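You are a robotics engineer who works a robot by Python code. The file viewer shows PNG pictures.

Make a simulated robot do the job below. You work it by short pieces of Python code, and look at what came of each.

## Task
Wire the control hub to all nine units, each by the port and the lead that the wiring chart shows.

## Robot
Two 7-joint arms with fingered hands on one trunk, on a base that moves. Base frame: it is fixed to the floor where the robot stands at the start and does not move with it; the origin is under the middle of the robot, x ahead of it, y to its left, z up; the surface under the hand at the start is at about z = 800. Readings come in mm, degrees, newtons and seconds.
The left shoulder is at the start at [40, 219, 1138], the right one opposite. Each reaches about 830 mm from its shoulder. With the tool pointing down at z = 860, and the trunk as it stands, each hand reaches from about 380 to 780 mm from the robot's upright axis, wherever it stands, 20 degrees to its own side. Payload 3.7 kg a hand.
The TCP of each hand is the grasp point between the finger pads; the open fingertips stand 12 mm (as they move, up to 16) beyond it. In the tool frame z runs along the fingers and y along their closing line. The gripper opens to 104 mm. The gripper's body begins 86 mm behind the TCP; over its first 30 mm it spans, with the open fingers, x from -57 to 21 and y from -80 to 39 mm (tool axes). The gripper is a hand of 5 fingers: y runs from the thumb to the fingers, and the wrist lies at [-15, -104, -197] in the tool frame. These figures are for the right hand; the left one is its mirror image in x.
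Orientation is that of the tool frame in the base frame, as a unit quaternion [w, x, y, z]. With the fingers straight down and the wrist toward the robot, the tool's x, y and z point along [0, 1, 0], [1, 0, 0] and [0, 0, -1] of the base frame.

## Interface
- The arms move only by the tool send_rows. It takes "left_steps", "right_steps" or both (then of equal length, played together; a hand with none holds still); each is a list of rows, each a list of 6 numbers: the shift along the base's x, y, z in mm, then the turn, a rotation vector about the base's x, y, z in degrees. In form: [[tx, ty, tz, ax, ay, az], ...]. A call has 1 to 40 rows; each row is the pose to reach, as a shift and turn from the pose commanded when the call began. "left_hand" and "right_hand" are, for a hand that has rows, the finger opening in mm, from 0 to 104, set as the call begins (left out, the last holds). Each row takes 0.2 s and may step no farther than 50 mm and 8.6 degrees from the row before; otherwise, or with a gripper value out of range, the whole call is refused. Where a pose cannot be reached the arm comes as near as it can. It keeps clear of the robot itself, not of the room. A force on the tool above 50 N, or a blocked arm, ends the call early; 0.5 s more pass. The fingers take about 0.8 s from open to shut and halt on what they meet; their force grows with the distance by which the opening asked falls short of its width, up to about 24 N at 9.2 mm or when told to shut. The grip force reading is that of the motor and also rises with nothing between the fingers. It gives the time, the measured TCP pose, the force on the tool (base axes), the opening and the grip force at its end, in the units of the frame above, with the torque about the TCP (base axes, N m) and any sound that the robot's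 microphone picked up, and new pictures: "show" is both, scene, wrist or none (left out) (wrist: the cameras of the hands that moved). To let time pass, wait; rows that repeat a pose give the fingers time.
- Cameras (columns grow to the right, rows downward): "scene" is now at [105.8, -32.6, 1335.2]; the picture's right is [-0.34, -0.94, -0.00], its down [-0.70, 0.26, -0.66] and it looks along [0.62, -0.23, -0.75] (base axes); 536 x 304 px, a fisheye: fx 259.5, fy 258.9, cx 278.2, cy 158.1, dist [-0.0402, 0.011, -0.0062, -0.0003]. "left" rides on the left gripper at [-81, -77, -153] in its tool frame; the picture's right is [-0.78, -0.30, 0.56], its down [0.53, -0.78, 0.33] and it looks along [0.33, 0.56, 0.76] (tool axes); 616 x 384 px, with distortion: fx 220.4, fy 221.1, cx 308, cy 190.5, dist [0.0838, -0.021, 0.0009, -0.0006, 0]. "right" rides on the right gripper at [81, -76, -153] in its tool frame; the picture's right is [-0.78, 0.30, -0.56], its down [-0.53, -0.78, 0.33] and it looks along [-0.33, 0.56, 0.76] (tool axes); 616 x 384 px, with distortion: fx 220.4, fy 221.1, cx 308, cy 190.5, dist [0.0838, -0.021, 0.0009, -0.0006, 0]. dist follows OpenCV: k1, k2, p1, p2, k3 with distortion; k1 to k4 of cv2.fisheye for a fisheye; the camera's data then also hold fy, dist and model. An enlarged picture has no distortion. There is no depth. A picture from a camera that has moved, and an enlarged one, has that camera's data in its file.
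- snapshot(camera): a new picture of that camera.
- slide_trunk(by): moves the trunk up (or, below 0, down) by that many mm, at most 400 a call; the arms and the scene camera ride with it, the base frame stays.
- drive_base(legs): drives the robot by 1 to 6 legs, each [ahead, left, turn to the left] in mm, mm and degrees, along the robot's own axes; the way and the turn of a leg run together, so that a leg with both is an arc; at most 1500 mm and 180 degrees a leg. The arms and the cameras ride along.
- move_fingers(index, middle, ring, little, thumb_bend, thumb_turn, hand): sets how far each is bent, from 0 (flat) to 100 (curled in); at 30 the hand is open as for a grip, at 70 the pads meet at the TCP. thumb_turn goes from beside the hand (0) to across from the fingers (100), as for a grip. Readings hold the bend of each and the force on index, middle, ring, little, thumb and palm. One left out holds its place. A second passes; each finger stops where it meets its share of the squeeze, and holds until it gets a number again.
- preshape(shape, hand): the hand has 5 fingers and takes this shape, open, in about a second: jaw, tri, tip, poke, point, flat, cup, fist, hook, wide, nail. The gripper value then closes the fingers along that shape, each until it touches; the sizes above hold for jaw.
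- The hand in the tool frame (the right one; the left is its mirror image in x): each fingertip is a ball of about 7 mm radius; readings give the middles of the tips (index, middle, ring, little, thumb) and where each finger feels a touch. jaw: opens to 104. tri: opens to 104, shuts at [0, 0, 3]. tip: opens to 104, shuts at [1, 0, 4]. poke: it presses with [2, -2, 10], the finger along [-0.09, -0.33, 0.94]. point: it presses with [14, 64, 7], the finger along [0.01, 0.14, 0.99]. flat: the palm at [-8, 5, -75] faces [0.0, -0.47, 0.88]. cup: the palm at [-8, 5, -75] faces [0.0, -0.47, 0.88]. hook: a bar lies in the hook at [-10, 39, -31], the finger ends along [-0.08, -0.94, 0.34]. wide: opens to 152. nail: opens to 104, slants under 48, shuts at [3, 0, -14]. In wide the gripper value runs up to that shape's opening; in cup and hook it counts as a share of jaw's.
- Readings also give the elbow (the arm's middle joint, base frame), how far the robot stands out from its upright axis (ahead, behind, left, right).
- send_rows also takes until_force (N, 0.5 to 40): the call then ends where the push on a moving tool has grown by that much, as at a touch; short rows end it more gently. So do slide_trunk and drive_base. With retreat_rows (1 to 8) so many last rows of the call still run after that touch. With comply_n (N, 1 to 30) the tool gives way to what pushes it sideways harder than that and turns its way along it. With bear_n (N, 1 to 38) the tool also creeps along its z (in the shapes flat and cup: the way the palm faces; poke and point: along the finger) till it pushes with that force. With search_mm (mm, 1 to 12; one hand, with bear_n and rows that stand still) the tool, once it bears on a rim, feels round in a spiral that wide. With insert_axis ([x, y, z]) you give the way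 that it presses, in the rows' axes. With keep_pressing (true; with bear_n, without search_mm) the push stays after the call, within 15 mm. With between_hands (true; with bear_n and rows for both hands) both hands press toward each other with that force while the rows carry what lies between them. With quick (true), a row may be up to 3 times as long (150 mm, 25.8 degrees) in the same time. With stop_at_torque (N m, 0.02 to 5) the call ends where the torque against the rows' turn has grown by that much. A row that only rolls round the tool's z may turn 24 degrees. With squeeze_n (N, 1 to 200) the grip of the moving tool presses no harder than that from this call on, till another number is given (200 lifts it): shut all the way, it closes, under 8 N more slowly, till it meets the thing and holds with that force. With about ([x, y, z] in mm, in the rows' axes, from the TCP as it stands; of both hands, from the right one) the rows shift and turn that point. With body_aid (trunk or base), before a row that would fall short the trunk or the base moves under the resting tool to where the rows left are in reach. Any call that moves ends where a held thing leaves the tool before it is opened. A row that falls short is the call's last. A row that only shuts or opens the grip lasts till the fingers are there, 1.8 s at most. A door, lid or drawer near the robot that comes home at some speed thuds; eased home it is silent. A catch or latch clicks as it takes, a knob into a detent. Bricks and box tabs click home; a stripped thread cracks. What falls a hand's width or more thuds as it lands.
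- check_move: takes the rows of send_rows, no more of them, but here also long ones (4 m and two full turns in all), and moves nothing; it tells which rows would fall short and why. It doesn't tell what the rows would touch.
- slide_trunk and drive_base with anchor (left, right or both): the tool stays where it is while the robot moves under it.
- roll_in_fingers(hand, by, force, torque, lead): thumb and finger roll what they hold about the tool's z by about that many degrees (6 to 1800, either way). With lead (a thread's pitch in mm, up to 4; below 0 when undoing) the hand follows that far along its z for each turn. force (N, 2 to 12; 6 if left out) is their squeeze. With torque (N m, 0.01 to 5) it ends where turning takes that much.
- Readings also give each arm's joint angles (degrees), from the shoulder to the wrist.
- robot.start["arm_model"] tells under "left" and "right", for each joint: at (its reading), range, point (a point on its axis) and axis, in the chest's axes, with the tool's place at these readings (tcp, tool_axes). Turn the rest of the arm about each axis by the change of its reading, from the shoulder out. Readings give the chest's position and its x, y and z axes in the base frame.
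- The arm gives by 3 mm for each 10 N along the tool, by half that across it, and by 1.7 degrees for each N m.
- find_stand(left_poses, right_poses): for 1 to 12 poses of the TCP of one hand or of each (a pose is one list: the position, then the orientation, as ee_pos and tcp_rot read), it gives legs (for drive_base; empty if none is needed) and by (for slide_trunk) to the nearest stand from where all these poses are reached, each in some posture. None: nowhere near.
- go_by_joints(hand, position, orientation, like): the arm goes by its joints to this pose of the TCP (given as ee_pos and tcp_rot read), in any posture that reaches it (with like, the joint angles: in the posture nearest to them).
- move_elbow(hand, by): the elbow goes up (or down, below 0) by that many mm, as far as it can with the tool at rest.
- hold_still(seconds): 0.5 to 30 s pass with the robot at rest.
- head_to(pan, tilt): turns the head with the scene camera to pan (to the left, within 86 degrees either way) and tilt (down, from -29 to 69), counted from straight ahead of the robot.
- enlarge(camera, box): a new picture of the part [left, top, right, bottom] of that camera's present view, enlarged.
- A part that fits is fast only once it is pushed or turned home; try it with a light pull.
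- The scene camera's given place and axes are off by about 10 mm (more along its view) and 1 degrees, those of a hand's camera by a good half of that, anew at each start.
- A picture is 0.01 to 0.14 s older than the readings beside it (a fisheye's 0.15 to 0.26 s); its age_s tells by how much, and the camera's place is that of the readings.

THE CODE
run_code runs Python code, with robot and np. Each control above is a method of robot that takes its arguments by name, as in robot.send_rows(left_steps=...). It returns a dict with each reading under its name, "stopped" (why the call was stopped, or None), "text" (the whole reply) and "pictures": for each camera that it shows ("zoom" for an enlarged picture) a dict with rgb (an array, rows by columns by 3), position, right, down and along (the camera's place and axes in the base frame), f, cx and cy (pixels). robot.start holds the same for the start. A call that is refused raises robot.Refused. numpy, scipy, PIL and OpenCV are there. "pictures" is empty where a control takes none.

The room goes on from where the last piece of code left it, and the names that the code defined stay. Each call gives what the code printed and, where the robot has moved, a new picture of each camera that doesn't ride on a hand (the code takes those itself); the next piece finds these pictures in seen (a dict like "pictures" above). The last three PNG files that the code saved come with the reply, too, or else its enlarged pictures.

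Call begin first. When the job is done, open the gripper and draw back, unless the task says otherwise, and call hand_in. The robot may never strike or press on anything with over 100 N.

Request:
begin()

```text
The code runs in /workdir/runs/start0.
time: 0.0
left_ee_pos: [490.8, 6.2, 1095.0]
left_tcp_rot: [-0.002, 0.708, 0.707, 0.0]
left_force: [-0.4, -0.6, -0.5]
left_torque: [-0.03, -0.01, -0.02]
left_width: 103.5
left_grip_force: 0.1
left_shape: jaw
left_bend: [30.0, 30.0, 30.0, 30.0, 30.0, 97.0]
left_finger forces: [0.1, 0.1, 0.0, 0.1, 0.0, 0.1]
left_fingertips: [[-5.3, 58.2, 2.5], [10.7, 59.6, 4.2], [28.1, 60.6, 0.3], [43.3, 57.0, -18.5], [0.1, -59.3, 1.9]]
left_joint angles: [98.5, 17.2, -70.7, 99.2, 64.1, -103.1, 74.3]
left_elbow: [346.0, 295.6, 1188.4]
right_ee_pos: [441.8, -348.5, 1107.6]
right_tcp_rot: [-0.001, 0.707, 0.707, 0.0]
right_force: [0.0, 0.7, 0.4]
right_torque: [0.03, 0.01, 0.0]
right_width: 103.8
right_grip_force: 0.0
right_shape: jaw
right_bend: [30.0, 30.0, 30.0, 30.0, 30.0, 97.0]
right_finger forces: [0.0, 0.1, 0.0, 0.0, 0.0, 0.0]
right_fingertips: [[5.9, 57.6, 2.7], [-11.3, 59.1, 3.8], [-28.2, 59.5, -0.1], [-43.3, 56.9, -19.0], [-0.2, -60.0, 2.0]]
right_joint angles: [72.8, 68.1, -32.9, 113.5, -104.6, 101.3, -145.4]
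right_elbow: [167.9, -510.1, 1116.8]
trunk travel left (down, up): [-375.0, 96.0]
robot x, y, heading: [-0.5, -0.2, 0.1]
stands out: [568.0, 359.0, 358.0, 587.0]
chest position: [2.6, -2.8, 1137.7]
chest axes: [[1.0, 0.0, -0.002], [0.0, 1.0, 0.0016], [0.002, -0.0016, 1.0]]
head pan, tilt: [-20.1, 48.3]
at 0 s; pictures: scene
```

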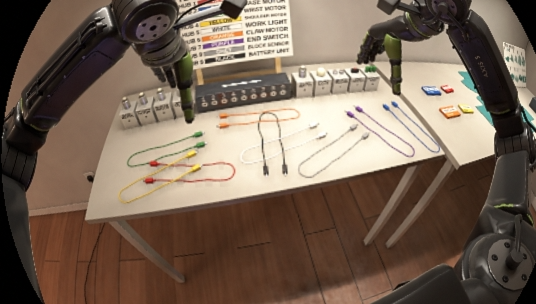

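```python
import json
print(robot.start.keys())
print(robot.start.get('text'))
print(json.dumps(robot.start['arm_model'],default=lambda o:o.tolist()))
r=robot.head_to(pan=-15,tilt=28)
print(r['text'])
print({k:v for k,v in r['pictures']['scene'].items() if k!='rgb'})
from PIL import Image
for c in ['left','right']:
    s=robot.snapshot(camera=c)
    Image.fromarray(s['pictures'][c]['rgb']).save(c+'.png')
    print({k:v for k,v in s['pictures'][c].items() if k!='rgb'})
```

```text
dict_keys(['stopped', 'text', 'time', 'left_ee_pos', 'left_tcp_rot', 'left_force', 'left_torque', 'left_width', 'left_grip_force', 'left_shape', 'left_bend', 'left_finger forces', 'left_fingertips', 'left_joint angles', 'left_elbow', 'right_ee_pos', 'right_tcp_rot', 'right_force', 'right_torque', 'right_width', 'right_grip_force', 'right_shape', 'right_bend', 'right_finger forces', 'right_fingertips', 'right_joint angles', 'right_elbow', 'trunk travel left (down, up)', 'robot x, y, heading', 'stands out', 'chest position', 'chest axes', 'head pan, tilt', 'pictures', 'arm_model'])
time: 0.0
left_ee_pos: [490.8, 6.2, 1095.0]
left_tcp_rot: [-0.002, 0.708, 0.707, 0.0]
left_force: [-0.4, -0.6, -0.5]
left_torque: [-0.03, -0.01, -0.02]
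left_width: 103.5
left_grip_force: 0.1
left_shape: jaw
left_bend: [30.0, 30.0, 30.0, 30.0, 30.0, 97.0]
left_finger forces: [0.1, 0.1, 0.0, 0.1, 0.0, 0.1]
left_fingertips: [[-5.3, 58.2, 2.5], [10.7, 59.6, 4.2], [28.1, 60.6, 0.3], [43.3, 57.0, -18.5], [0.1, -59.3, 1.9]]
left_joint angles: [98.5, 17.2, -70.7, 99.2, 64.1, -103.1, 74.3]
left_elbow: [346.0, 295.6, 1188.4]
right_ee_pos: [441.8, -348.5, 1107.6]
right_tcp_rot: [-0.001, 0.707, 0.707, 0.0]
right_force: [0.0, 0.7, 0.4]
right_torque: [0.03, 0.01, 0.0]
right_width: 103.8
right_grip_force: 0.0
right_shape: jaw
right_bend: [30.0, 30.0, 30.0, 30.0, 30.0, 97.0]
right_finger forces: [0.0, 0.1, 0.0, 0.0, 0.0, 0.0]
right_fingertips: [[5.9, 57.6, 2.7], [-11.3, 59.1, 3.8], [-28.2, 59.5, -0.1], [-43.3, 56.9, -19.0], [-0.2, -60.0, 2.0]]
right_joint angles: [72.8, 68.1, -32.9, 113.5, -104.6, 101.3, -145.4]
right_elbow: [167.9, -510.1, 1116.8]
trunk travel left (down, up): [-375.0, 96.0]
robot x, y, heading: [-0.5, -0.2, 0.1]
stands out: [568.0, 359.0, 358.0, 587.0]
chest position: [2.6, -2.8, 1137.7]
chest axes: [[1.0, 0.0, -0.002], [0.0, 1.0, 0.0016], [0.002, -0.0016, 1.0]]
head pan, tilt: [-20.1, 48.3]
{"left": {"at": [98.47, 17.22, -70.68, 99.17, 64.08, -103.15, 74.29], "range": [[-66.0, 170.0], [-23.0, 147.0], [-147.0, 147.0], [2.0, 144.0], [-164.0, 164.0], [-115.0, 115.0], [-172.0, 172.0]], "point": [[37.8, 152.4, 0.4], [37.8, 221.0, 0.3], [127.7, 249.1, 13.8], [341.9, 296.9, 52.8], [368.1, 212.1, 88.9], [382.7, 25.7, 157.2], [416.0, 25.6, 113.4]], "axis": [[0.0, -1.0, 0.0016], [-0.1493, 0.0016, 0.9888], [-0.9445, -0.2962, -0.1421], [0.2377, -0.3176, -0.918], [-0.0733, 0.9365, -0.343], [-0.7672, -0.2727, -0.5806], [-0.6038, 0.0017, 0.7971]], "slides": [false, false, false, false, false, false, false], "tcp": [487.7, 10.2, -39.7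], "tool_axes": [[-0.0005, 1.0, -0.0026], [1.0, 0.0005, 0.0025], [0.0025, -0.0026, -1.0]]}, "right": {"at": [72.79, 68.1, -32.94, 113.54, -104.57, 101.26, -145.44], "range": [[-66.0, 170.0], [-23.0, 147.0], [-147.0, 147.0], [2.0, 144.0], [-164.0, 164.0], [-115.0, 115.0], [-172.0, 172.0]], "point": [[37.8, -148.8, 0.9], [37.8, -217.3, 1.0], [71.7, -305.6, -9.3], [165.5, -507.6, -20.2], [227.1, -470.7, 43.2], [331.8, -359.7, 171.0], [365.0, -359.9, 127.2]], "axis": [[0.0, -1.0, 0.0016], [-0.2941, -0.0015, -0.9558], [0.3566, -0.928, -0.1082], [-0.5843, -0.3119, 0.7492], [0.5259, 0.5576, 0.6423], [-0.4512, 0.823, -0.3451], [0.6044, -0.0027, -0.7966]], "slides": [false, false, false, false, false, false, false], "tcp": [436.9, -345.3, -25.9], "tool_axes": [[0.0009, 1.0, -0.0027], [1.0, -0.0008, 0.0033], [0.0033, -0.0027, -1.0]]}}
time: 1.2
left_ee_pos: [490.4, 6.7, 1095.0]
left_tcp_rot: [-0.002, 0.708, 0.707, 0.001]
left_force: [-0.1, 0.4, 1.1]
left_torque: [0.0, -0.01, 0.0]
left_width: 103.5
left_grip_force: 0.1
left_shape: jaw
left_bend: [30.0, 30.0, 30.0, 30.0, 30.0, 97.0]
left_finger forces: [0.0, 0.0, 0.0, 0.0, 0.0, 0.0]
left_fingertips: [[-5.3, 58.2, 2.5], [10.7, 59.6, 4.2], [28.1, 60.6, 0.3], [43.3, 57.0, -18.5], [0.1, -59.3, 1.9]]
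left_joint angles: [98.5, 17.3, -70.7, 99.2, 64.1, -103.2, 74.3]
left_elbow: [346.0, 295.6, 1188.4]
right_ee_pos: [441.5, -348.1, 1107.2]
right_tcp_rot: [-0.002, 0.708, 0.706, 0.0]
right_force: [-0.7, -0.6, 0.9]
right_torque: [-0.01, 0.03, -0.03]
right_width: 103.8
right_grip_force: 0.1
right_shape: jaw
right_bend: [30.0, 30.0, 30.0, 30.0, 30.0, 97.0]
right_finger forces: [0.0, 0.0, 0.0, 0.0, 0.0, 0.1]
right_fingertips: [[5.9, 57.6, 2.7], [-11.3, 59.1, 3.8], [-28.2, 59.5, -0.1], [-43.3, 56.9, -19.0], [-0.2, -60.0, 2.0]]
right_joint angles: [72.7, 68.1, -32.9, 113.6, -104.5, 101.3, -145.3]
right_elbow: [167.9, -510.1, 1116.8]
trunk travel left (down, up): [-375.0, 96.0]
robot x, y, heading: [-0.5, -0.2, 0.1]
stands out: [568.0, 359.0, 358.0, 587.0]
chest position: [2.6, -2.8, 1137.7]
chest axes: [[1.0, 0.0, -0.0019], [0.0, 1.0, 0.0016], [0.0019, -0.0016, 1.0]]
head pan, tilt: [-15.1, 28.1]
{'position': array([ 123.5,  -29.4, 1369.5]), 'right': array([-0.2606, -0.9655, -0.001 ]), 'down': array([-0.4571,  0.1243, -0.8807]), 'along': array([ 0.8504, -0.229 , -0.4737]), 'f': 259.5, 'cx': 278.2, 'cy': 158.1, 'fy': 258.9, 'dist': array([-0.0402,  0.011 , -0.0062, -0.0003]), 'model': 'fisheye', 'age_s': 0.189}
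{'position': array([ 414. ,  -73.4, 1248.9]), 'right': array([-0.2974, -0.7747, -0.558 ]), 'down': array([-0.7771,  0.5361, -0.33  ]), 'along': array([ 0.5547,  0.3354, -0.7614]), 'f': 220.4, 'cx': 308.0, 'cy': 190.5, 'fy': 221.1, 'dist': array([ 0.0838, -0.021 ,  0.0009, -0.0006,  0.    ]), 'model': 'radial', 'age_s': 0.125}
{'position': array([ 365.3, -268.3, 1261.4]), 'right': array([ 0.2961, -0.7773,  0.555 ]), 'down': array([-0.7786, -0.533 , -0.3311]), 'along': array([ 0.5533, -0.3341, -0.763 ]), 'f': 220.4, 'cx': 308.0, 'cy': 190.5, 'fy': 221.1, 'dist': array([ 0.0838, -0.021 ,  0.0009, -0.0006,  0.    ]), 'model': 'radial', 'age_s': 0.107}
at 1 s; pictures: scene, left.png, right.png
```

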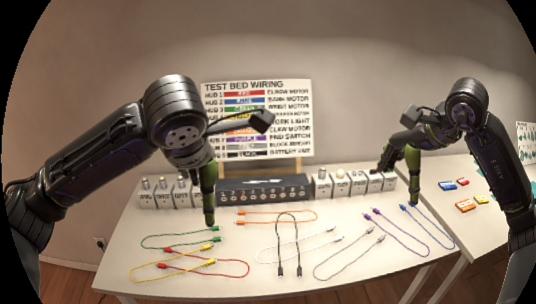

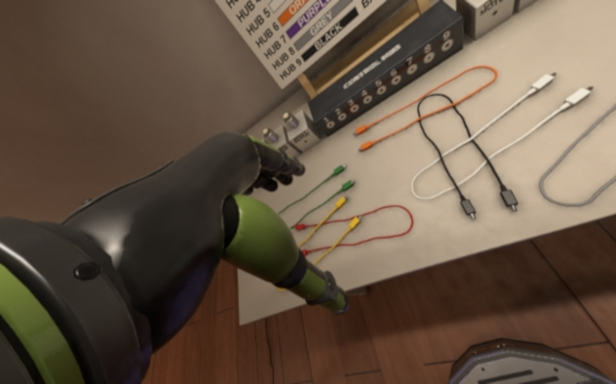

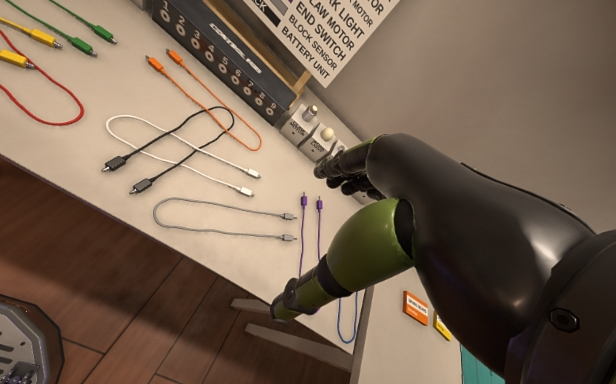

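```python
import time, cv2
from scipy.spatial.transform import Rotation as Rot
rows=[[-50*(i+1)/8,330*(i+1)/8,0,0,0,0] for i in range(8)]
print(robot.check_move(left_steps=rows)['text'])
r=robot.send_rows(left_steps=rows)
print(r['stopped'],r['left_ee_pos'])
z=robot.enlarge(camera='scene',box=[190,70,330,170])
print({k:v for k,v in z['pictures']['zoom'].items() if k!='rgb'},z['pictures']['zoom']['rgb'].shape)
z=robot.enlarge(camera='scene',box=[125,150,265,230])
z=robot.enlarge(camera='scene',box=[270,150,410,230])
```

```text
every row is in reach
left fingertips at the last pose, as now bent (base frame): [[499.0, 332.0, 1093.0], [500.0, 349.0, 1092.0], [501.0, 366.0, 1096.0], [498.0, 381.0, 1115.0], [382.0, 338.0, 1094.0]]
None [441.2, 337.2, 1096.9]
{'position': array([ 122.4,  -27.3, 1366.1]), 'right': array([-2.605e-01, -9.655e-01,  2.000e-04]), 'down': array([-0.4563,  0.1229, -0.8813]), 'along': array([ 0.8508, -0.2297, -0.4726]), 'f': 917.0, 'cx': 341.6, 'cy': 417.0, 'age_s': 0.192} (536, 536, 3)
at 4 s; pictures: scene, 008_zoom.png, 009_zoom.png, 010_zoom.png
```

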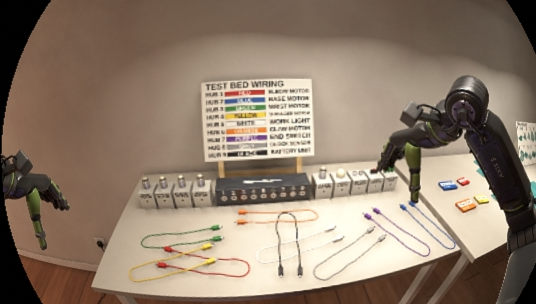

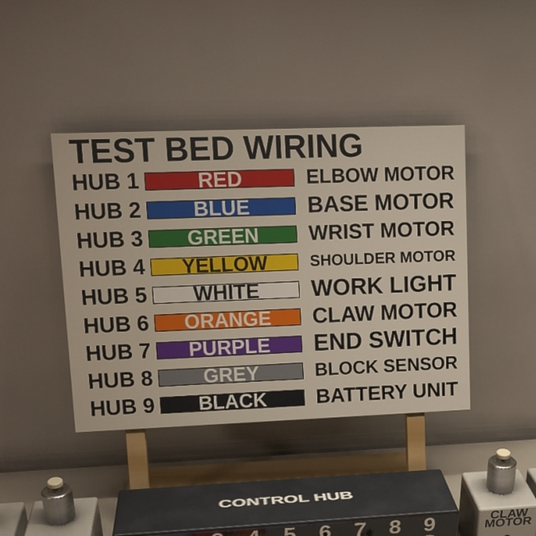

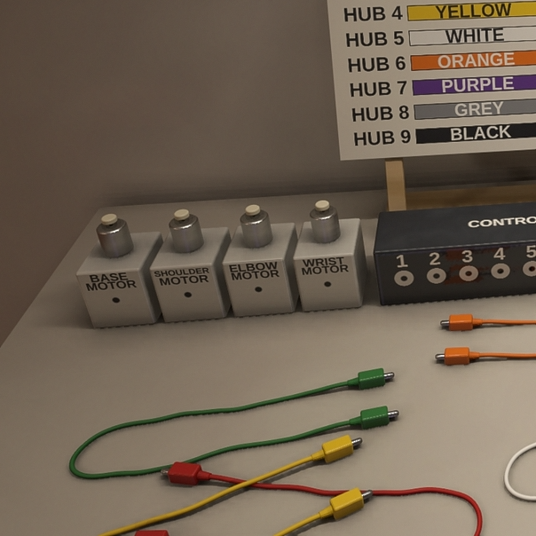

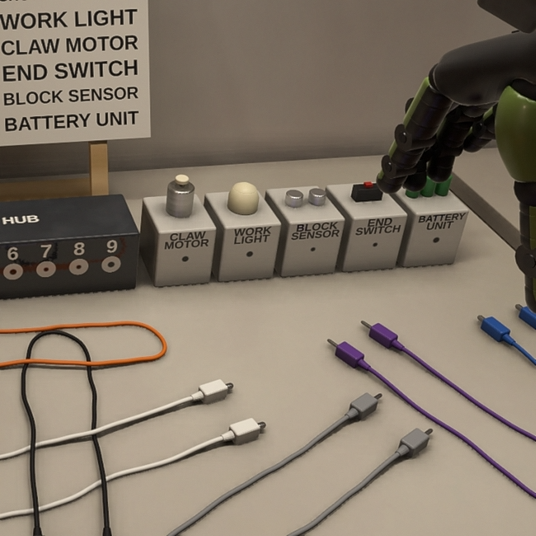

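```python
lib = r'''
import numpy as np, cv2, time, pickle
from PIL import Image
from scipy.spatial.transform import Rotation as Rot
np.set_printoptions(precision=2,suppress=True,linewidth=150)
def Rq(q): return Rot.from_quat([q[1],q[2],q[3],q[0]]).as_matrix()
def qR(R):
    q=Rot.from_matrix(R).as_quat(); return [float(q[3]),float(q[0]),float(q[1]),float(q[2])]
def rv(v): return Rot.from_rotvec(np.radians(np.array(v,float))).as_matrix()
def unit(v): v=np.array(v,float); return v/np.linalg.norm(v)
def camR(p):
    M=np.array([p['right'],p['down'],p['along']],float).T
    u,s,vt=np.linalg.svd(M); return u@vt
def proj(p,X):
    X=np.asarray(X,float); sh=X.shape[:-1]
    c=(X.reshape(-1,3)-p['position'])@camR(p)
    f=p['f']; fy=p.get('fy',f); m=p.get('model')
    if m=='fisheye':
        r=np.hypot(c[:,0],c[:,1]); th=np.arctan2(r,c[:,2]); k=p['dist']
        td=th*(1+k[0]*th**2+k[1]*th**4+k[2]*th**6+k[3]*th**8)
        x=c[:,0]/np.maximum(r,1e-9)*td; y=c[:,1]/np.maximum(r,1e-9)*td
    else:
        zz=np.maximum(c[:,2],1e-3)
        x=c[:,0]/zz; y=c[:,1]/zz
        if m=='radial':
            k1,k2,p1,p2,k3=p['dist']; r2=x*x+y*y; bad=r2>3.0
            g=1+k1*r2+k2*r2**2+k3*r2**3
            x,y=x*g+2*p1*x*y+p2*(r2+2*x*x), y*g+p1*(r2+2*y*y)+2*p2*x*y
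            x[bad]=-100
    return np.stack([f*x+p['cx'],fy*y+p['cy']],-1).reshape(sh+(2,))
def ray(p,uv):
    f=p['f']; fy=p.get('fy',f); m=p.get('model')
    K=np.array([[f,0,p['cx']],[0,fy,p['cy']],[0,0,1.]])
    a=np.array(uv,float).reshape(1,1,2)
    if m=='fisheye': n=cv2.fisheye.undistortPoints(a,K,np.array(p['dist'],float)).ravel()
    elif m=='radial': n=cv2.undistortPoints(a,K,np.array(p['dist'],float)).ravel()
    else: n=np.array([(uv[0]-p['cx'])/f,(uv[1]-p['cy'])/fy])
    return unit(camR(p)@np.array([n[0],n[1],1]))
def onz(p,uv,z):
    d=ray(p,uv); return p['position']+d*(z-p['position'][2])/d[2]
def onplane(p,uv,P0,n):
    d=ray(p,uv); return p['position']+d*np.dot(np.array(P0)-p['position'],n)/np.dot(d,n)
def tri(obs):
    A=np.zeros((3,3));b=np.zeros(3)
    for p,uv in obs:
        d=ray(p,uv);M=np.eye(3)-np.outer(d,d);A+=M;b+=M@p['position']
    X=np.linalg.solve(A,b)
    return X,[float(np.linalg.norm(np.cross(X-p['position'],ray(p,uv)))) for p,uv in obs]
def save(a,n): Image.fromarray(a).save(n)
def ortho(ps,x0,x1,y0,y1,z,s=2.0,grid=50):
    # top view: picture up = +x, picture left = +y
    if isinstance(ps,dict): ps=[ps]
    H=int((x1-x0)*s);W=int((y1-y0)*s)
    xs=x1-(np.arange(H)+.5)/s; ys=y1-(np.arange(W)+.5)/s
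    X=np.stack(list(np.meshgrid(xs,ys,indexing='ij'))+[np.full((H,W),float(z))],-1)
    out=np.zeros((H,W,3),np.uint8);best=np.full((H,W),-1e9)
    for p in ps:
        uv=proj(p,X).astype(np.float32);h,w=p['rgb'].shape[:2]
        im=cv2.remap(p['rgb'],uv[...,0],uv[...,1],cv2.INTER_CUBIC)
        sc=np.minimum(np.minimum(uv[...,0],w-1-uv[...,0]),np.minimum(uv[...,1],h-1-uv[...,1]))
        m=(sc>0)&(sc>best);out[m]=im[m];best[m]=sc[m]
    if grid:
        for x in np.arange(np.ceil(x0/grid)*grid,x1,grid):
            v=int((x1-x)*s);cv2.putText(out,str(int(x)),(2,v-2),0,0.4,(0,255,255),1)
            for y in np.arange(np.ceil(y0/grid)*grid,y1,grid):
                u=int((y1-y)*s);cv2.drawMarker(out,(u,v),(0,255,255),cv2.MARKER_CROSS,5,1)
        for y in np.arange(np.ceil(y0/grid)*grid,y1,grid):
            u=int((y1-y)*s);cv2.putText(out,str(int(y)),(u-10,H-4),0,0.4,(0,255,255),1)
    return out
'''
open('lib.py','w').write(lib); exec(lib)
rows=[[-80*(i+1)/8,-170*(i+1)/8,40*(i+1)/8,0,0,0] for i in range(8)]
print(robot.check_move(right_steps=rows)['text'])
r=robot.send_rows(right_steps=rows)
r=robot.head_to(pan=-15,tilt=42)
Z=[]
for v in (60,140):
  for u in range(90,470,80):
    Z.append(robot.enlarge(camera='scene',box=[u,v,u+92,v+92])['pictures']['zoom'])
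o=ortho(Z,330,950,-750,350,800,1.5)
save(o,'top.png')
```

```text
right hand would fall short: row 8 (row 8: joint 7 at its end (1 is at the shoulder); short by 17.0 mm and 0.0 degrees; another posture of the arm reaches the last pose; with body_aid the robot looks for a place from which the rows are in reach)
right fingertips at the last pose, as now bent (base frame): [[418.0, -512.0, 1146.0], [419.0, -529.0, 1145.0], [419.0, -546.0, 1149.0], [417.0, -561.0, 1168.0], [301.0, -518.0, 1147.0]]
at 8 s; pictures: scene, top.png
```

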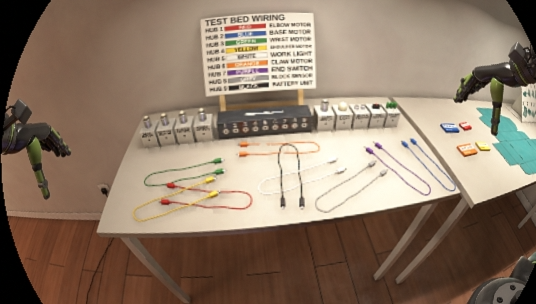

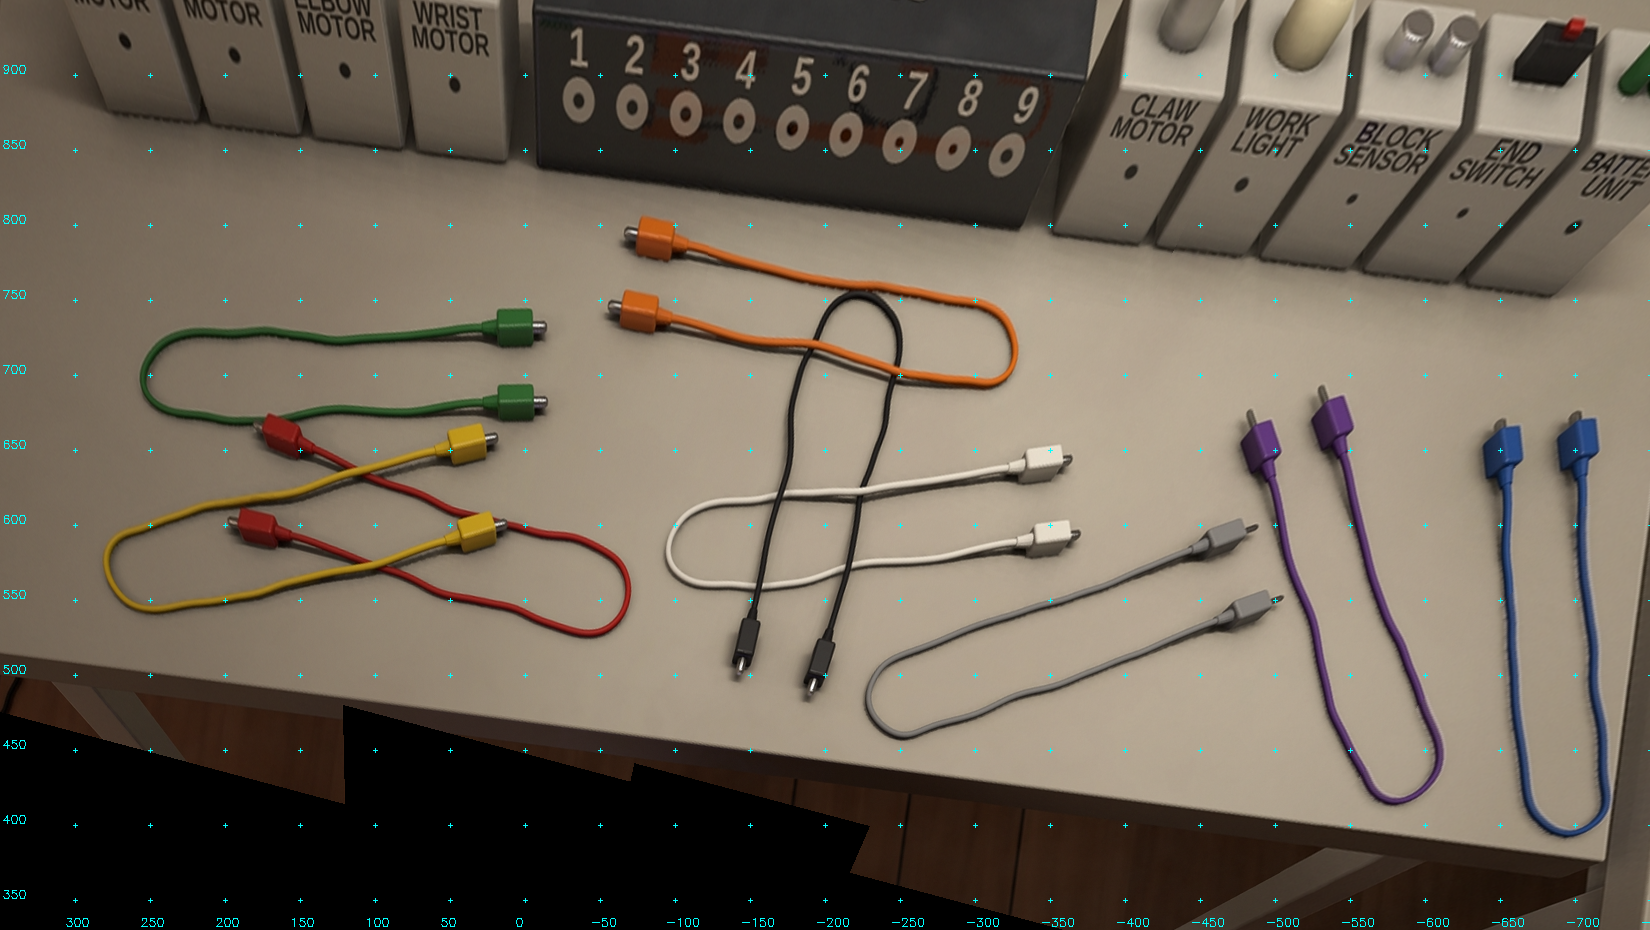

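```python
def show(r,h,keys=('ee_pos','tcp_rot','force','width','grip_force','bend','finger forces','fingertips','joint angles')):
    for k in keys: print(' ',k,r[h+'_'+k])
for sh in ('tip','nail','tri'):
    r=robot.preshape(shape=sh,hand='left')
    print(sh); show(r,'left',('width','bend','fingertips'))
    for w in (40,25,14):
        r=robot.send_rows(left_steps=[[0]*6]*3,left_hand=w)
        show(r,'left',('width','bend','fingertips'))
    if sh=='tip':
        robot.enlarge(camera='left',box=[150,60,450,360])
robot.enlarge(camera='scene',box=[200,110,280,190])
robot.enlarge(camera='scene',box=[330,100,430,200])
```

```text
tip
  width 97.7
  bend [31.0, 92.0, 93.0, 93.0, 33.0, 97.0]
  fingertips [[0.8, 57.6, 2.0], [9.6, -4.6, -45.4], [24.9, -6.4, -52.2], [36.8, -9.2, -56.2], [0.1, -59.3, 1.9]]
  width 38.6
  bend [54.0, 93.0, 95.0, 96.0, 55.0, 100.0]
  fingertips [[0.2, 27.5, 3.6], [8.5, -3.7, -46.5], [25.8, -6.7, -54.8], [35.9, -7.2, -61.3], [0.9, -28.8, 3.6]]
  width 25.0
  bend [60.0, 93.0, 95.0, 96.0, 60.0, 100.0]
  fingertips [[-0.1, 19.1, 4.4], [8.5, -3.7, -46.5], [25.8, -6.7, -54.8], [36.7, -7.8, -61.8], [0.1, -20.7, 2.5]]
  width 10.9
  bend [64.0, 93.0, 95.0, 96.0, 65.0, 100.0]
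  fingertips [[-0.7, 12.8, 4.4], [8.5, -3.7, -46.5], [25.8, -6.7, -54.8], [37.1, -7.7, -62.0], [0.5, -14.8, 2.4]]
nail
  width 97.6
  bend [31.0, 93.0, 95.0, 96.0, 30.0, 98.0]
  fingertips [[-0.2, 56.4, 3.4], [8.5, -3.7, -46.5], [25.8, -6.7, -54.8], [37.1, -7.7, -62.0], [0.4, -59.1, 1.6]]
  width 40.8
  bend [65.0, 93.0, 95.0, 96.0, 42.0, 100.0]
  fingertips [[-1.6, 26.2, -13.9], [8.5, -3.7, -46.5], [25.8, -6.7, -54.8], [36.4, -7.5, -62.1], [-1.5, -28.5, -15.0]]
  width 25.4
  bend [71.0, 93.0, 95.0, 96.0, 50.0, 100.0]
  fingertips [[-2.6, 20.1, -14.1], [8.5, -3.7, -46.5], [25.3, -6.8, -56.2], [36.4, -7.5, -62.1], [-3.0, -19.9, -15.0]]
  width 13.8
  bend [73.0, 93.0, 95.0, 96.0, 50.0, 100.0]
  fingertips [[-2.4, 14.6, -13.4], [8.5, -3.7, -46.5], [24.5, -7.2, -54.3], [36.7, -8.1, -61.2], [-2.8, -14.4, -15.4]]
tri
  width 93.2
  bend [32.0, 34.0, 95.0, 96.0, 35.0, 98.0]
  fingertips [[-6.5, 57.1, 3.6], [9.2, 54.5, 4.2], [24.5, -7.2, -54.3], [36.7, -8.1, -61.2], [-0.9, -56.4, 1.5]]
  width 40.1
  bend [54.0, 54.0, 95.0, 96.0, 55.0, 100.0]
  fingertips [[-9.1, 27.2, 3.9], [8.8, 26.4, 4.6], [24.5, -7.2, -54.3], [35.7, -7.7, -61.3], [-0.6, -27.5, 2.6]]
  width 23.1
  bend [60.0, 61.0, 95.0, 96.0, 61.0, 100.0]
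  fingertips [[-9.2, 20.3, 4.4], [8.6, 19.2, 3.6], [25.6, -6.3, -55.9], [35.7, -7.7, -61.3], [0.2, -21.7, 3.3]]
  width 14.8
  bend [64.0, 64.0, 95.0, 96.0, 64.0, 100.0]
  fingertips [[-8.3, 13.4, 3.7], [8.8, 14.9, 3.8], [25.6, -6.3, -55.9], [35.7, -7.7, -61.3], [-0.6, -15.3, 3.0]]
at 25 s; pictures: scene, 030_zoom.png, 039_zoom.png, 040_zoom.png
```

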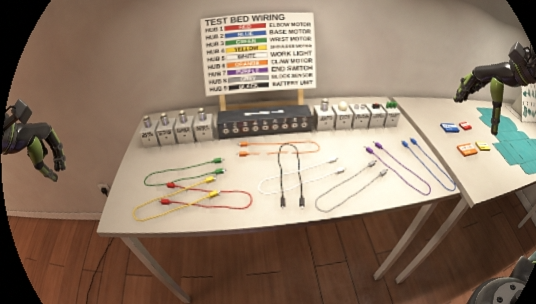

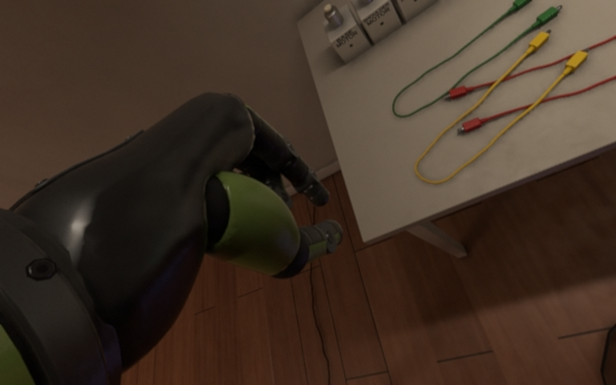

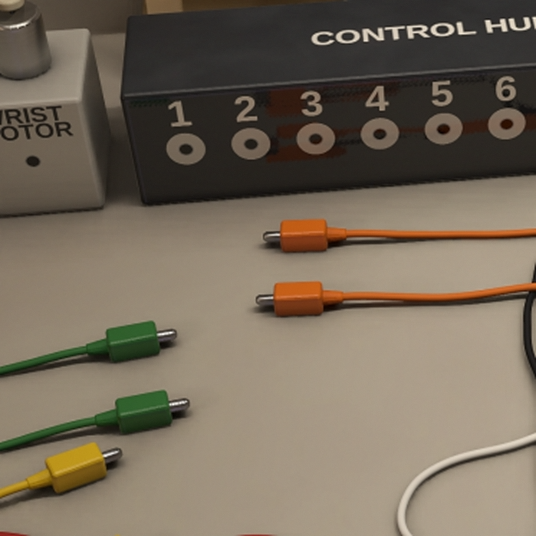

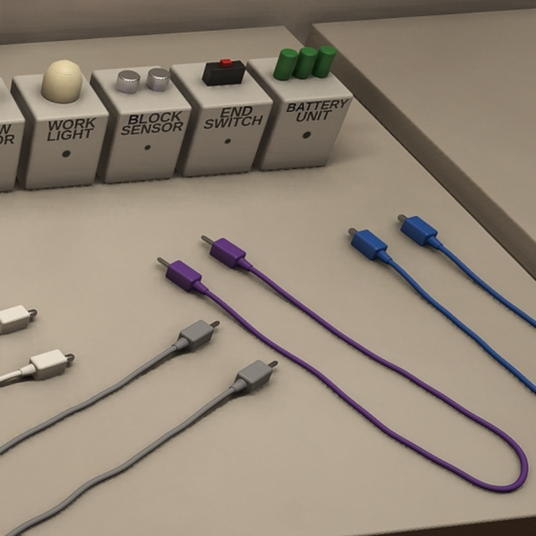

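```python
lib2=r'''
from scipy.optimize import least_squares
AM=robot.start['arm_model']
def fk_chest(h,q,full=False):
    m=AM[h];R=np.eye(3);t=np.zeros(3);pts=[];axs=[]
    for i in range(7):
        a=unit(m['axis'][i]);p=np.array(m['point'][i])
        pts.append(R@p+t);axs.append(R@a)
        Ri=Rot.from_rotvec(a*np.radians(q[i]-m['at'][i])).as_matrix()
        t=t+R@(p-Ri@p);R=R@Ri
    P=R@np.array(m['tcp'])+t;RR=R@np.array(m['tool_axes']).T
    return (P,RR,np.array(pts),np.array(axs)) if full else (P,RR)
def ik_chest(h,P,R,q0,margin=3,iters=60):
    rg=np.array(AM[h]['range']);lo=rg[:,0]+margin;hi=rg[:,1]-margin
    q=np.clip(np.array(q0,float),lo,hi)
    for it in range(iters):
        p,r,pts,axs=fk_chest(h,q,True)
        e=np.r_[(P-p)/300,Rot.from_matrix(R@r.T).as_rotvec()]
        if np.linalg.norm(e)<1e-3: return q,True
        J=np.vstack([np.cross(axs,p-pts).T/300,axs.T])
        dq=J.T@np.linalg.solve(J@J.T+1e-3*np.eye(6),e)
        fr=~(((q<=lo)&(dq<0))|((q>=hi)&(dq>0)))
        if not fr.all():
            J=J*fr;dq=J.T@np.linalg.solve(J@J.T+1e-3*np.eye(6),e)
        dq=np.degrees(dq);dq*=min(1,25/np.abs(dq).max())
        q=np.clip(q+dq,lo,hi)
    return q,False
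def jmargin(h,q):
    rg=np.array(AM[h]['range']);return float(np.min(np.minimum(q-rg[:,0],rg[:,1]-q)))
def plane_img(ps,O,U,V,u0,u1,v0,v1,s=3.0,grid=20):
    if isinstance(ps,dict): ps=[ps]
    H=int((v1-v0)*s);W=int((u1-u0)*s)
    us=u0+(np.arange(W)+.5)/s; vs=v1-(np.arange(H)+.5)/s
    X=np.array(O)+us[None,:,None]*np.array(U)+vs[:,None,None]*np.array(V)
    out=np.zeros((H,W,3),np.uint8);best=np.full((H,W),-1e9)
    for p in ps:
        uv=proj(p,X).astype(np.float32);h,w=p['rgb'].shape[:2]
        im=cv2.remap(p['rgb'],uv[...,0],uv[...,1],cv2.INTER_CUBIC)
        sc=np.minimum(np.minimum(uv[...,0],w-1-uv[...,0]),np.minimum(uv[...,1],h-1-uv[...,1]))
        m=(sc>0)&(sc>best);out[m]=im[m];best[m]=sc[m]
    if grid:
        for v in np.arange(np.ceil(v0/grid)*grid,v1,grid):
            b=int((v1-v)*s);cv2.putText(out,str(int(v)),(2,b-2),0,0.35,(0,255,255),1)
            for u in np.arange(np.ceil(u0/grid)*grid,u1,grid):
                cv2.drawMarker(out,(int((u-u0)*s),b),(0,255,255),cv2.MARKER_CROSS,4,1)
        for u in np.arange(np.ceil(u0/grid)*grid,u1,grid):
            cv2.putText(out,str(int(u)),(int((u-u0)*s)-10,H-4),0,0.35,(0,255,255),1)
    return out
'''
open('lib2.py','w').write(lib2); exec(lib2)
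th=np.radians(-7.3);Fw=np.array([np.cos(th),np.sin(th),0]);Lf=np.array([-np.sin(th),np.cos(th),0]);Up=np.array([0,0,1.])
O=np.array([817.5,-169.5,800])
a=plane_img(Z,O,-Lf,Up,-480,20,-10,110,3)
b=plane_img(Z,O,-Lf,Up,20,520,-10,110,3)
save(np.vstack([a,b]),'front.png')
for h in ('left','right'):
    print(h,fk_chest(h,np.zeros(7),True))
```

```text
left (array([   4.19,  204.63, -830.07]), array([[ 0. ,  0.8, -0.6],
       [ 1. , -0. , -0. ],
       [-0. , -0.6, -0.8]]), array([[  37.8 ,  152.4 ,    0.4 ],
       [  37.81,  221.  ,    0.29],
       [  37.97,  220.75,  -94.86],
       [  58.38,  220.45, -316.83],
       [  38.62,  220.27, -410.59],
       [  39.04,  219.96, -609.64],
       [  39.18,  219.96, -664.67]]), array([[ 0., -1.,  0.],
       [ 1.,  0.,  0.],
       [-0.,  0.,  1.],
       [ 0., -1.,  0.],
       [-0.,  0.,  1.],
       [-0., -1.,  0.],
       [-0.,  0.,  1.]]))
right (array([   4.37, -203.51, -829.38]), array([[-0. ,  0.8, -0.6],
       [ 1. , -0. , -0. ],
       [-0. , -0.6, -0.8]]), array([[  37.8 , -148.8 ,    0.9 ],
       [  37.79, -217.3 ,    1.01],
       [  37.96, -217.47,  -94.14],
       [  58.45, -217.83, -316.17],
       [  38.69, -217.97, -409.9 ],
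       [  39.12, -218.28, -608.94],
       [  39.28, -218.34, -663.9 ]]), array([[ 0., -1.,  0.],
       [-1.,  0., -0.],
       [ 0., -0., -1.],
       [-0., -1.,  0.],
       [ 0., -0., -1.],
       [ 0., -1.,  0.],
       [ 0., -0., -1.]]))
at 25 s; pictures: front.png
```

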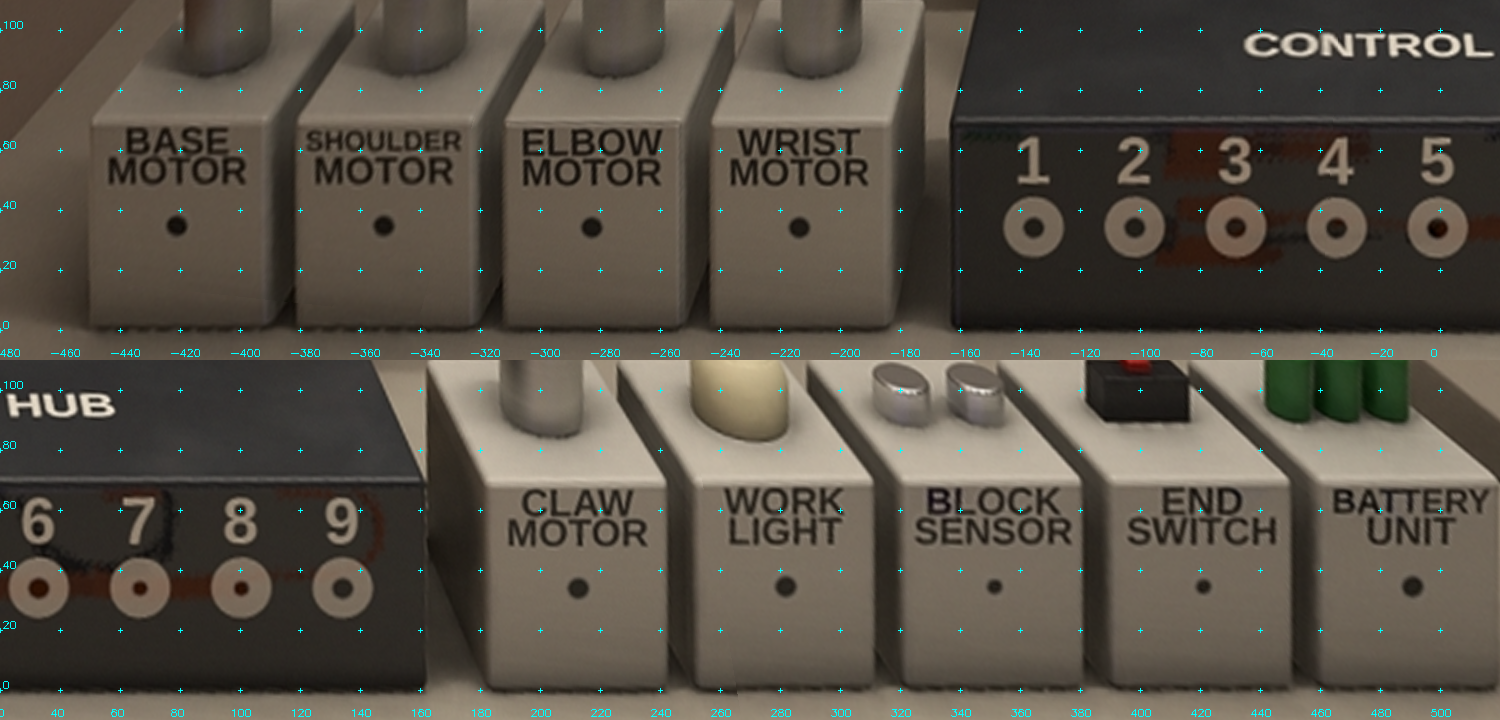

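```python
lib3=r'''
SG={'left':-1,'right':1}
def Rgrip(h,psi,tau):
    p=np.array([np.cos(np.radians(psi)),np.sin(np.radians(psi)),0]);u=np.array([0,0,1.]);t=np.radians(tau)
    z=-u*np.cos(t)+p*np.sin(t);x=SG[h]*(p*np.cos(t)+u*np.sin(t))
    return np.array([x,np.cross(z,x),z]).T
'''
open('lib3.py','w').write(lib3); exec(lib3)
rng=np.random.default_rng(0)
def sols(h,P,R,n=10):
    rg=np.array(AM[h]['range']);out=[]
    for i in range(n):
        q0=rng.uniform(rg[:,0],rg[:,1]);q0[:4]=[rng.uniform(0,70),rng.uniform(0,70),rng.uniform(-60,20),rng.uniform(50,110)]
        q,ok=ik_chest(h,P,R,q0,margin=8,iters=40)
        if ok: out.append(q)
    return out
t0=time.time()
for P in ([650,-100,-300],[650,-300,-300],[600,-450,-300],[480,-200,-330]):
    for psi in (0,45,90,135,180,-45):
        S=sols('right',np.array(P,float),Rgrip('right',psi,15),8)
        S.sort(key=lambda q:-jmargin('right',q))
        pos=[q for q in S if q[5]>0][:1];neg=[q for q in S if q[5]<0][:1]
        print(P,psi,[np.round(q).astype(int).tolist() for q in pos],[np.round(q).astype(int).tolist() for q in neg])
print(time.time()-t0)
```

```text
[650, -100, -300] 0 [[81, -8, -102, 29, -122, 91, -44]] [[65, -15, -31, 29, -17, -98, 119]]
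[650, -100, -300] 45 [[65, 15, -69, 69, -156, 83, -80]] [[78, 17, -92, 69, 41, -76, 111]]
[650, -100, -300] 90 [[102, 17, -139, 70, -95, 20, -107]] [[61, 24, -60, 70, 46, -58, 46]]
[650, -100, -300] 135 [[64, 5, -18, 33, -127, 75, 142]] [[71, 14, -60, 34, 92, -63, -34]]
[650, -100, -300] 180 [] []
[650, -100, -300] -45 [] []
[650, -300, -300] 0 [[52, 0, -5, 55, 146, 94, -88]] [[63, 20, -54, 55, 15, -98, 116]]
[650, -300, -300] 45 [[103, 33, -138, 75, -116, 42, -65]] [[70, 42, -78, 75, 40, -66, 92]]
[650, -300, -300] 90 [[79, 46, -94, 63, -89, 37, -159]] [[58, 41, -51, 63, 66, -54, 17]]
[650, -300, -300] 135 [] []
[650, -300, -300] 180 [] []
[650, -300, -300] -45 [] []
[600, -450, -300] 0 [[45, 5, 19, 69, 140, 86, -111]] [[51, -6, 39, 69, -58, -75, 60]]
[600, -450, -300] 45 [[63, 60, -72, 78, -133, 55, -102]] [[61, 60, -67, 78, 46, -56, 77]]
[600, -450, -300] 90 [[46, 26, 20, 56, -147, 81, 156]] [[47, 24, 25, 56, 28, -82, -27]]
[600, -450, -300] 135 [] []
[600, -450, -300] 180 [] []
[600, -450, -300] -45 [[76, 15, -59, 12, -156, 97, -45]] [[73, 10, 9, 12, -43, -96, 128]]
[480, -200, -330] 0 [[91, 26, -120, 100, -115, 95, -5]] []
[480, -200, -330] 45 [[10, -13, 0, 116, 152, 88, -141]] [[11, 2, -10, 116, -19, -94, 54]]
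[480, -200, -330] 90 [[74, 61, -99, 113, -140, 44, -101]] [[39, 56, -55, 113, 41, -57, 59]]
[480, -200, -330] 135 [[58, 56, -73, 92, -83, 48, 164]] [[72, 57, -92, 92, 106, -40, -18]]
[480, -200, -330] 180 [[48, 29, -34, 65, -96, 100, 116]] [[64, 39, -70, 65, 111, -82, -66]]
[480, -200, -330] -45 [[85, 18, -111, 74, -93, 107, 17]] [[85, 18, -111, 74, 87, -106, -163]]
1.228698492050171
at 25 s; pictures: none, as the robot has not moved
```

```python
lib4=r'''
S={}
def upd(r):
    for k,v in r.items():
        if k not in('pictures','text'): S[k]=v
    return r
def now():
    return upd(robot.hold_still(seconds=0.5))
def pose(h): return np.array(S[h+'_ee_pos'],float),Rq(S[h+'_tcp_rot'])
def base(): return np.array(S['robot x, y, heading'],float)
def drive_to(xy,hd,**kw):
    b=base();d=np.array(xy[:2])-b[:2];c,s=np.cos(np.radians(b[2])),np.sin(np.radians(b[2]))
    legs=[]
    if abs(hd-b[2])>1.0:
        legs.append([0,0,float(hd-b[2])]);c,s=np.cos(np.radians(hd)),np.sin(np.radians(hd))
    legs.append([float(c*d[0]+s*d[1]),float(-s*d[0]+c*d[1]),0])
    r=upd(robot.drive_base(legs=legs,**kw))
    if r['stopped']: print('DRIVE STOPPED',r['stopped'])
    return r
def T2W(f,l,z=0): return O+Fw*f+Lf*l+Up*z
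def W2T(P): d=np.array(P,float)-O; return np.array([d@Fw,d@Lf,d@Up])
'''
open('lib4.py','w').write(lib4); exec(lib4)
now()
r=upd(robot.preshape(shape='tip',hand='left'));r=upd(robot.preshape(shape='tip',hand='right'))
r=drive_to(T2W(-720,64),-7.3)
print(r['text'])
r=robot.head_to(pan=0,tilt=69)
s=robot.snapshot(camera='left');save(s['pictures']['left']['rgb'],'left.png')
s=robot.snapshot(camera='right');save(s['pictures']['right']['rgb'],'right.png')
```

```text
time: 29.8
left_ee_pos: [592.5, 262.3, 1097.1]
left_tcp_rot: [-0.002, 0.751, 0.66, 0.0]
left_force: [0.5, 0.6, -0.8]
left_torque: [-0.02, 0.0, -0.02]
left_width: 96.6
left_grip_force: 0.1
left_shape: tip
left_bend: [31.0, 93.0, 95.0, 96.0, 34.0, 97.0]
left_finger forces: [0.1, 0.1, 0.1, 0.0, 0.0, 0.0]
left_fingertips: [[-0.1, 57.8, 2.8], [9.4, -3.7, -47.2], [25.6, -6.3, -55.9], [35.7, -7.7, -61.3], [0.3, -59.5, 2.1]]
left_joint angles: [94.7, 74.7, -63.3, 115.3, 80.7, -89.4, 38.7]
left_elbow: [318.2, 485.8, 1155.7]
right_ee_pos: [410.8, -561.8, 1146.4]
right_tcp_rot: [-0.001, 0.752, 0.659, 0.001]
right_force: [1.2, 0.9, -0.3]
right_torque: [-0.04, -0.02, 0.01]
right_width: 97.7
right_grip_force: 0.1
right_shape: tip
right_bend: [31.0, 93.0, 95.0, 96.0, 30.0, 97.0]
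right_finger forces: [0.0, 0.0, 0.0, 0.0, 0.1, 0.0]
right_fingertips: [[0.6, 58.1, 1.7], [-8.9, -4.2, -47.4], [-24.8, -7.4, -56.0], [-36.5, -8.2, -62.0], [-0.3, -59.8, 1.6]]
right_joint angles: [67.9, 94.1, -28.5, 99.5, -86.1, 92.0, -172.4]
right_elbow: [78.0, -552.2, 1160.8]
trunk travel left (down, up): [-375.0, 96.0]
robot x, y, heading: [110.1, -11.7, -7.6]
stands out: [507.0, 360.0, 591.0, 592.0]
chest position: [112.9, -14.5, 1136.8]
chest axes: [[0.9916, -0.1291, -0.0007], [0.1291, 0.9916, 0.0005], [0.0007, -0.0006, 1.0]]
head pan, tilt: [-15.0, 42.1]
at 32 s; pictures: scene, left.png, right.png
```

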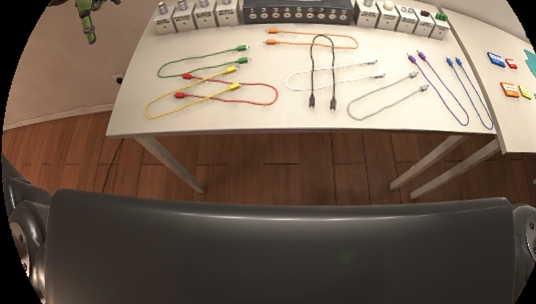

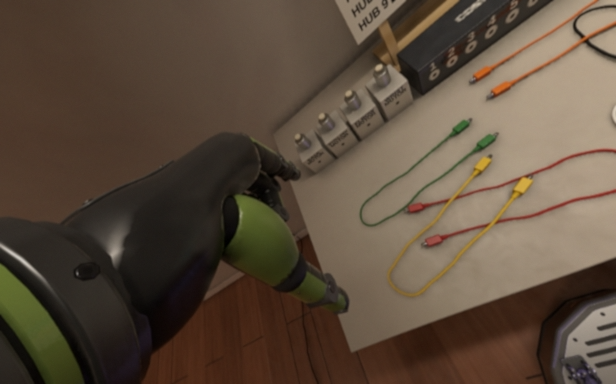

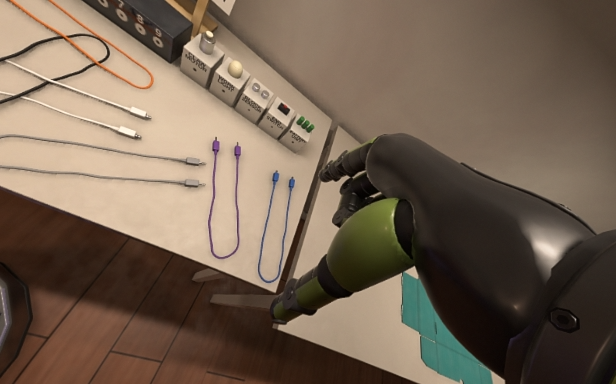

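```python
lib5=r'''
HD=-7.3
def RG(h,psi,tau): return Rgrip(h,psi+HD,tau)
def mkrows(h,wps,step=40,astep=7,about=None):
    P0,R0=pose(h);rows=[];Pp,Rp=P0,R0
    for P,R in wps:
        P=np.array(P,float);R=Rp if R is None else R
        dr=Rot.from_matrix(R@Rp.T).as_rotvec()
        n=int(max(1,np.ceil(np.linalg.norm(P-Pp)/step),np.ceil(np.degrees(np.linalg.norm(dr))/astep)))
        for i in range(1,n+1):
            Pi=Pp+(P-Pp)*i/n;Ri=Rot.from_rotvec(dr*i/n).as_matrix()@Rp
            rows.append((Pi,Ri))
        Pp,Rp=P,R
    return rows,P0,R0
def rel(rows,P0,R0): return [[float(v) for v in np.r_[P-P0,np.degrees(Rot.from_matrix(R@R0.T).as_rotvec())]] for P,R in rows]
def chk(h,wps,step=40,astep=7):
    rows,P0,R0=mkrows(h,wps,step,astep)
    if len(rows)>40: rows=[rows[int(round(i))] for i in np.linspace(0,len(rows)-1,40)]
    t=robot.check_move(**{h+'_steps':rel(rows,P0,R0)})['text'].split('\n')[0]
    return t
def path(h,wps,step=40,astep=7,check=True,w=None,**kw):
    if check:
        t=chk(h,wps,step,astep)
        if not t.startswith('every row'): raise RuntimeError(t)
    rows,P0,R0=mkrows(h,wps,step,astep)
    while rows:
        part,rows=rows[:40],rows[40:]
        a={h+'_steps':rel(part,P0,R0)}
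        if w is not None: a[h+'_hand']=w
        r=upd(robot.send_rows(**a,**kw))
        P0,R0=part[-1]
        if r['stopped']:
            if 'until_force' not in kw: print('STOPPED',r['stopped'])
            break
    return r
def mv(h,P,R=None,**kw): return path(h,[(P,R)],**kw)
def perr(h,P,R):
    p,r=pose(h);return np.array(P)-p,np.degrees(Rot.from_matrix(R@r.T).as_rotvec())
def fine(h,P,R,n=2,tol=0.4):
    for i in range(n):
        e,a=perr(h,P,R)
        if np.linalg.norm(e)<tol and np.linalg.norm(a)<0.3: break
        mv(h,P,R,check=False)
    return perr(h,P,R)
def grip(h,w,n=2,**kw): return upd(robot.send_rows(**{h+'_steps':[[0]*6]*n,h+'_hand':w},**kw))
def st(h):
    P,R=pose(h);print(h,'T',W2T(P),'F',S[h+'_force'],'w',S[h+'_width'],'gf',S[h+'_grip_force'],'ff',S[h+'_finger forces'],'q',np.round(S[h+'_joint angles']).astype(int))
def snap(c):
    r=upd(robot.snapshot(camera=c));p=r['pictures'][c];p['cam']=c;p['S']=dict(S);return p
def zoom(c,box):
    r=upd(robot.enlarge(camera=c,box=[int(round(b)) for b in box]));p=r['pictures']['zoom'];p['cam']=c;p['S']=dict(S);return p
'''
open('lib5.py','w').write(lib5); exec(lib5)
now()
r=upd(robot.go_by_joints(hand='right',position=T2W(-250,-200,270).tolist(),orientation=qR(RG('right',90,10)),like=[70,55,-60,105,60,-80,40]))
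print(r['stopped']);st('right')
r=upd(robot.head_to(pan=-5,tilt=45))
p=snap('right');save(p['rgb'],'right.png')
print(robot.snapshot(camera='right').keys())
```

```text
None
right T [-249.64 -199.74  269.9 ] F [-0.3, 0.6, 0.2] w 97.7 gf 0.0 ff [0.1, 0.0, 0.0, 0.0, 0.0, 0.1] q [ 76  64 -46 115  75 -89  49]
dict_keys(['stopped', 'text', 'taken', 'pictures'])
at 42 s; pictures: scene, right.png
```

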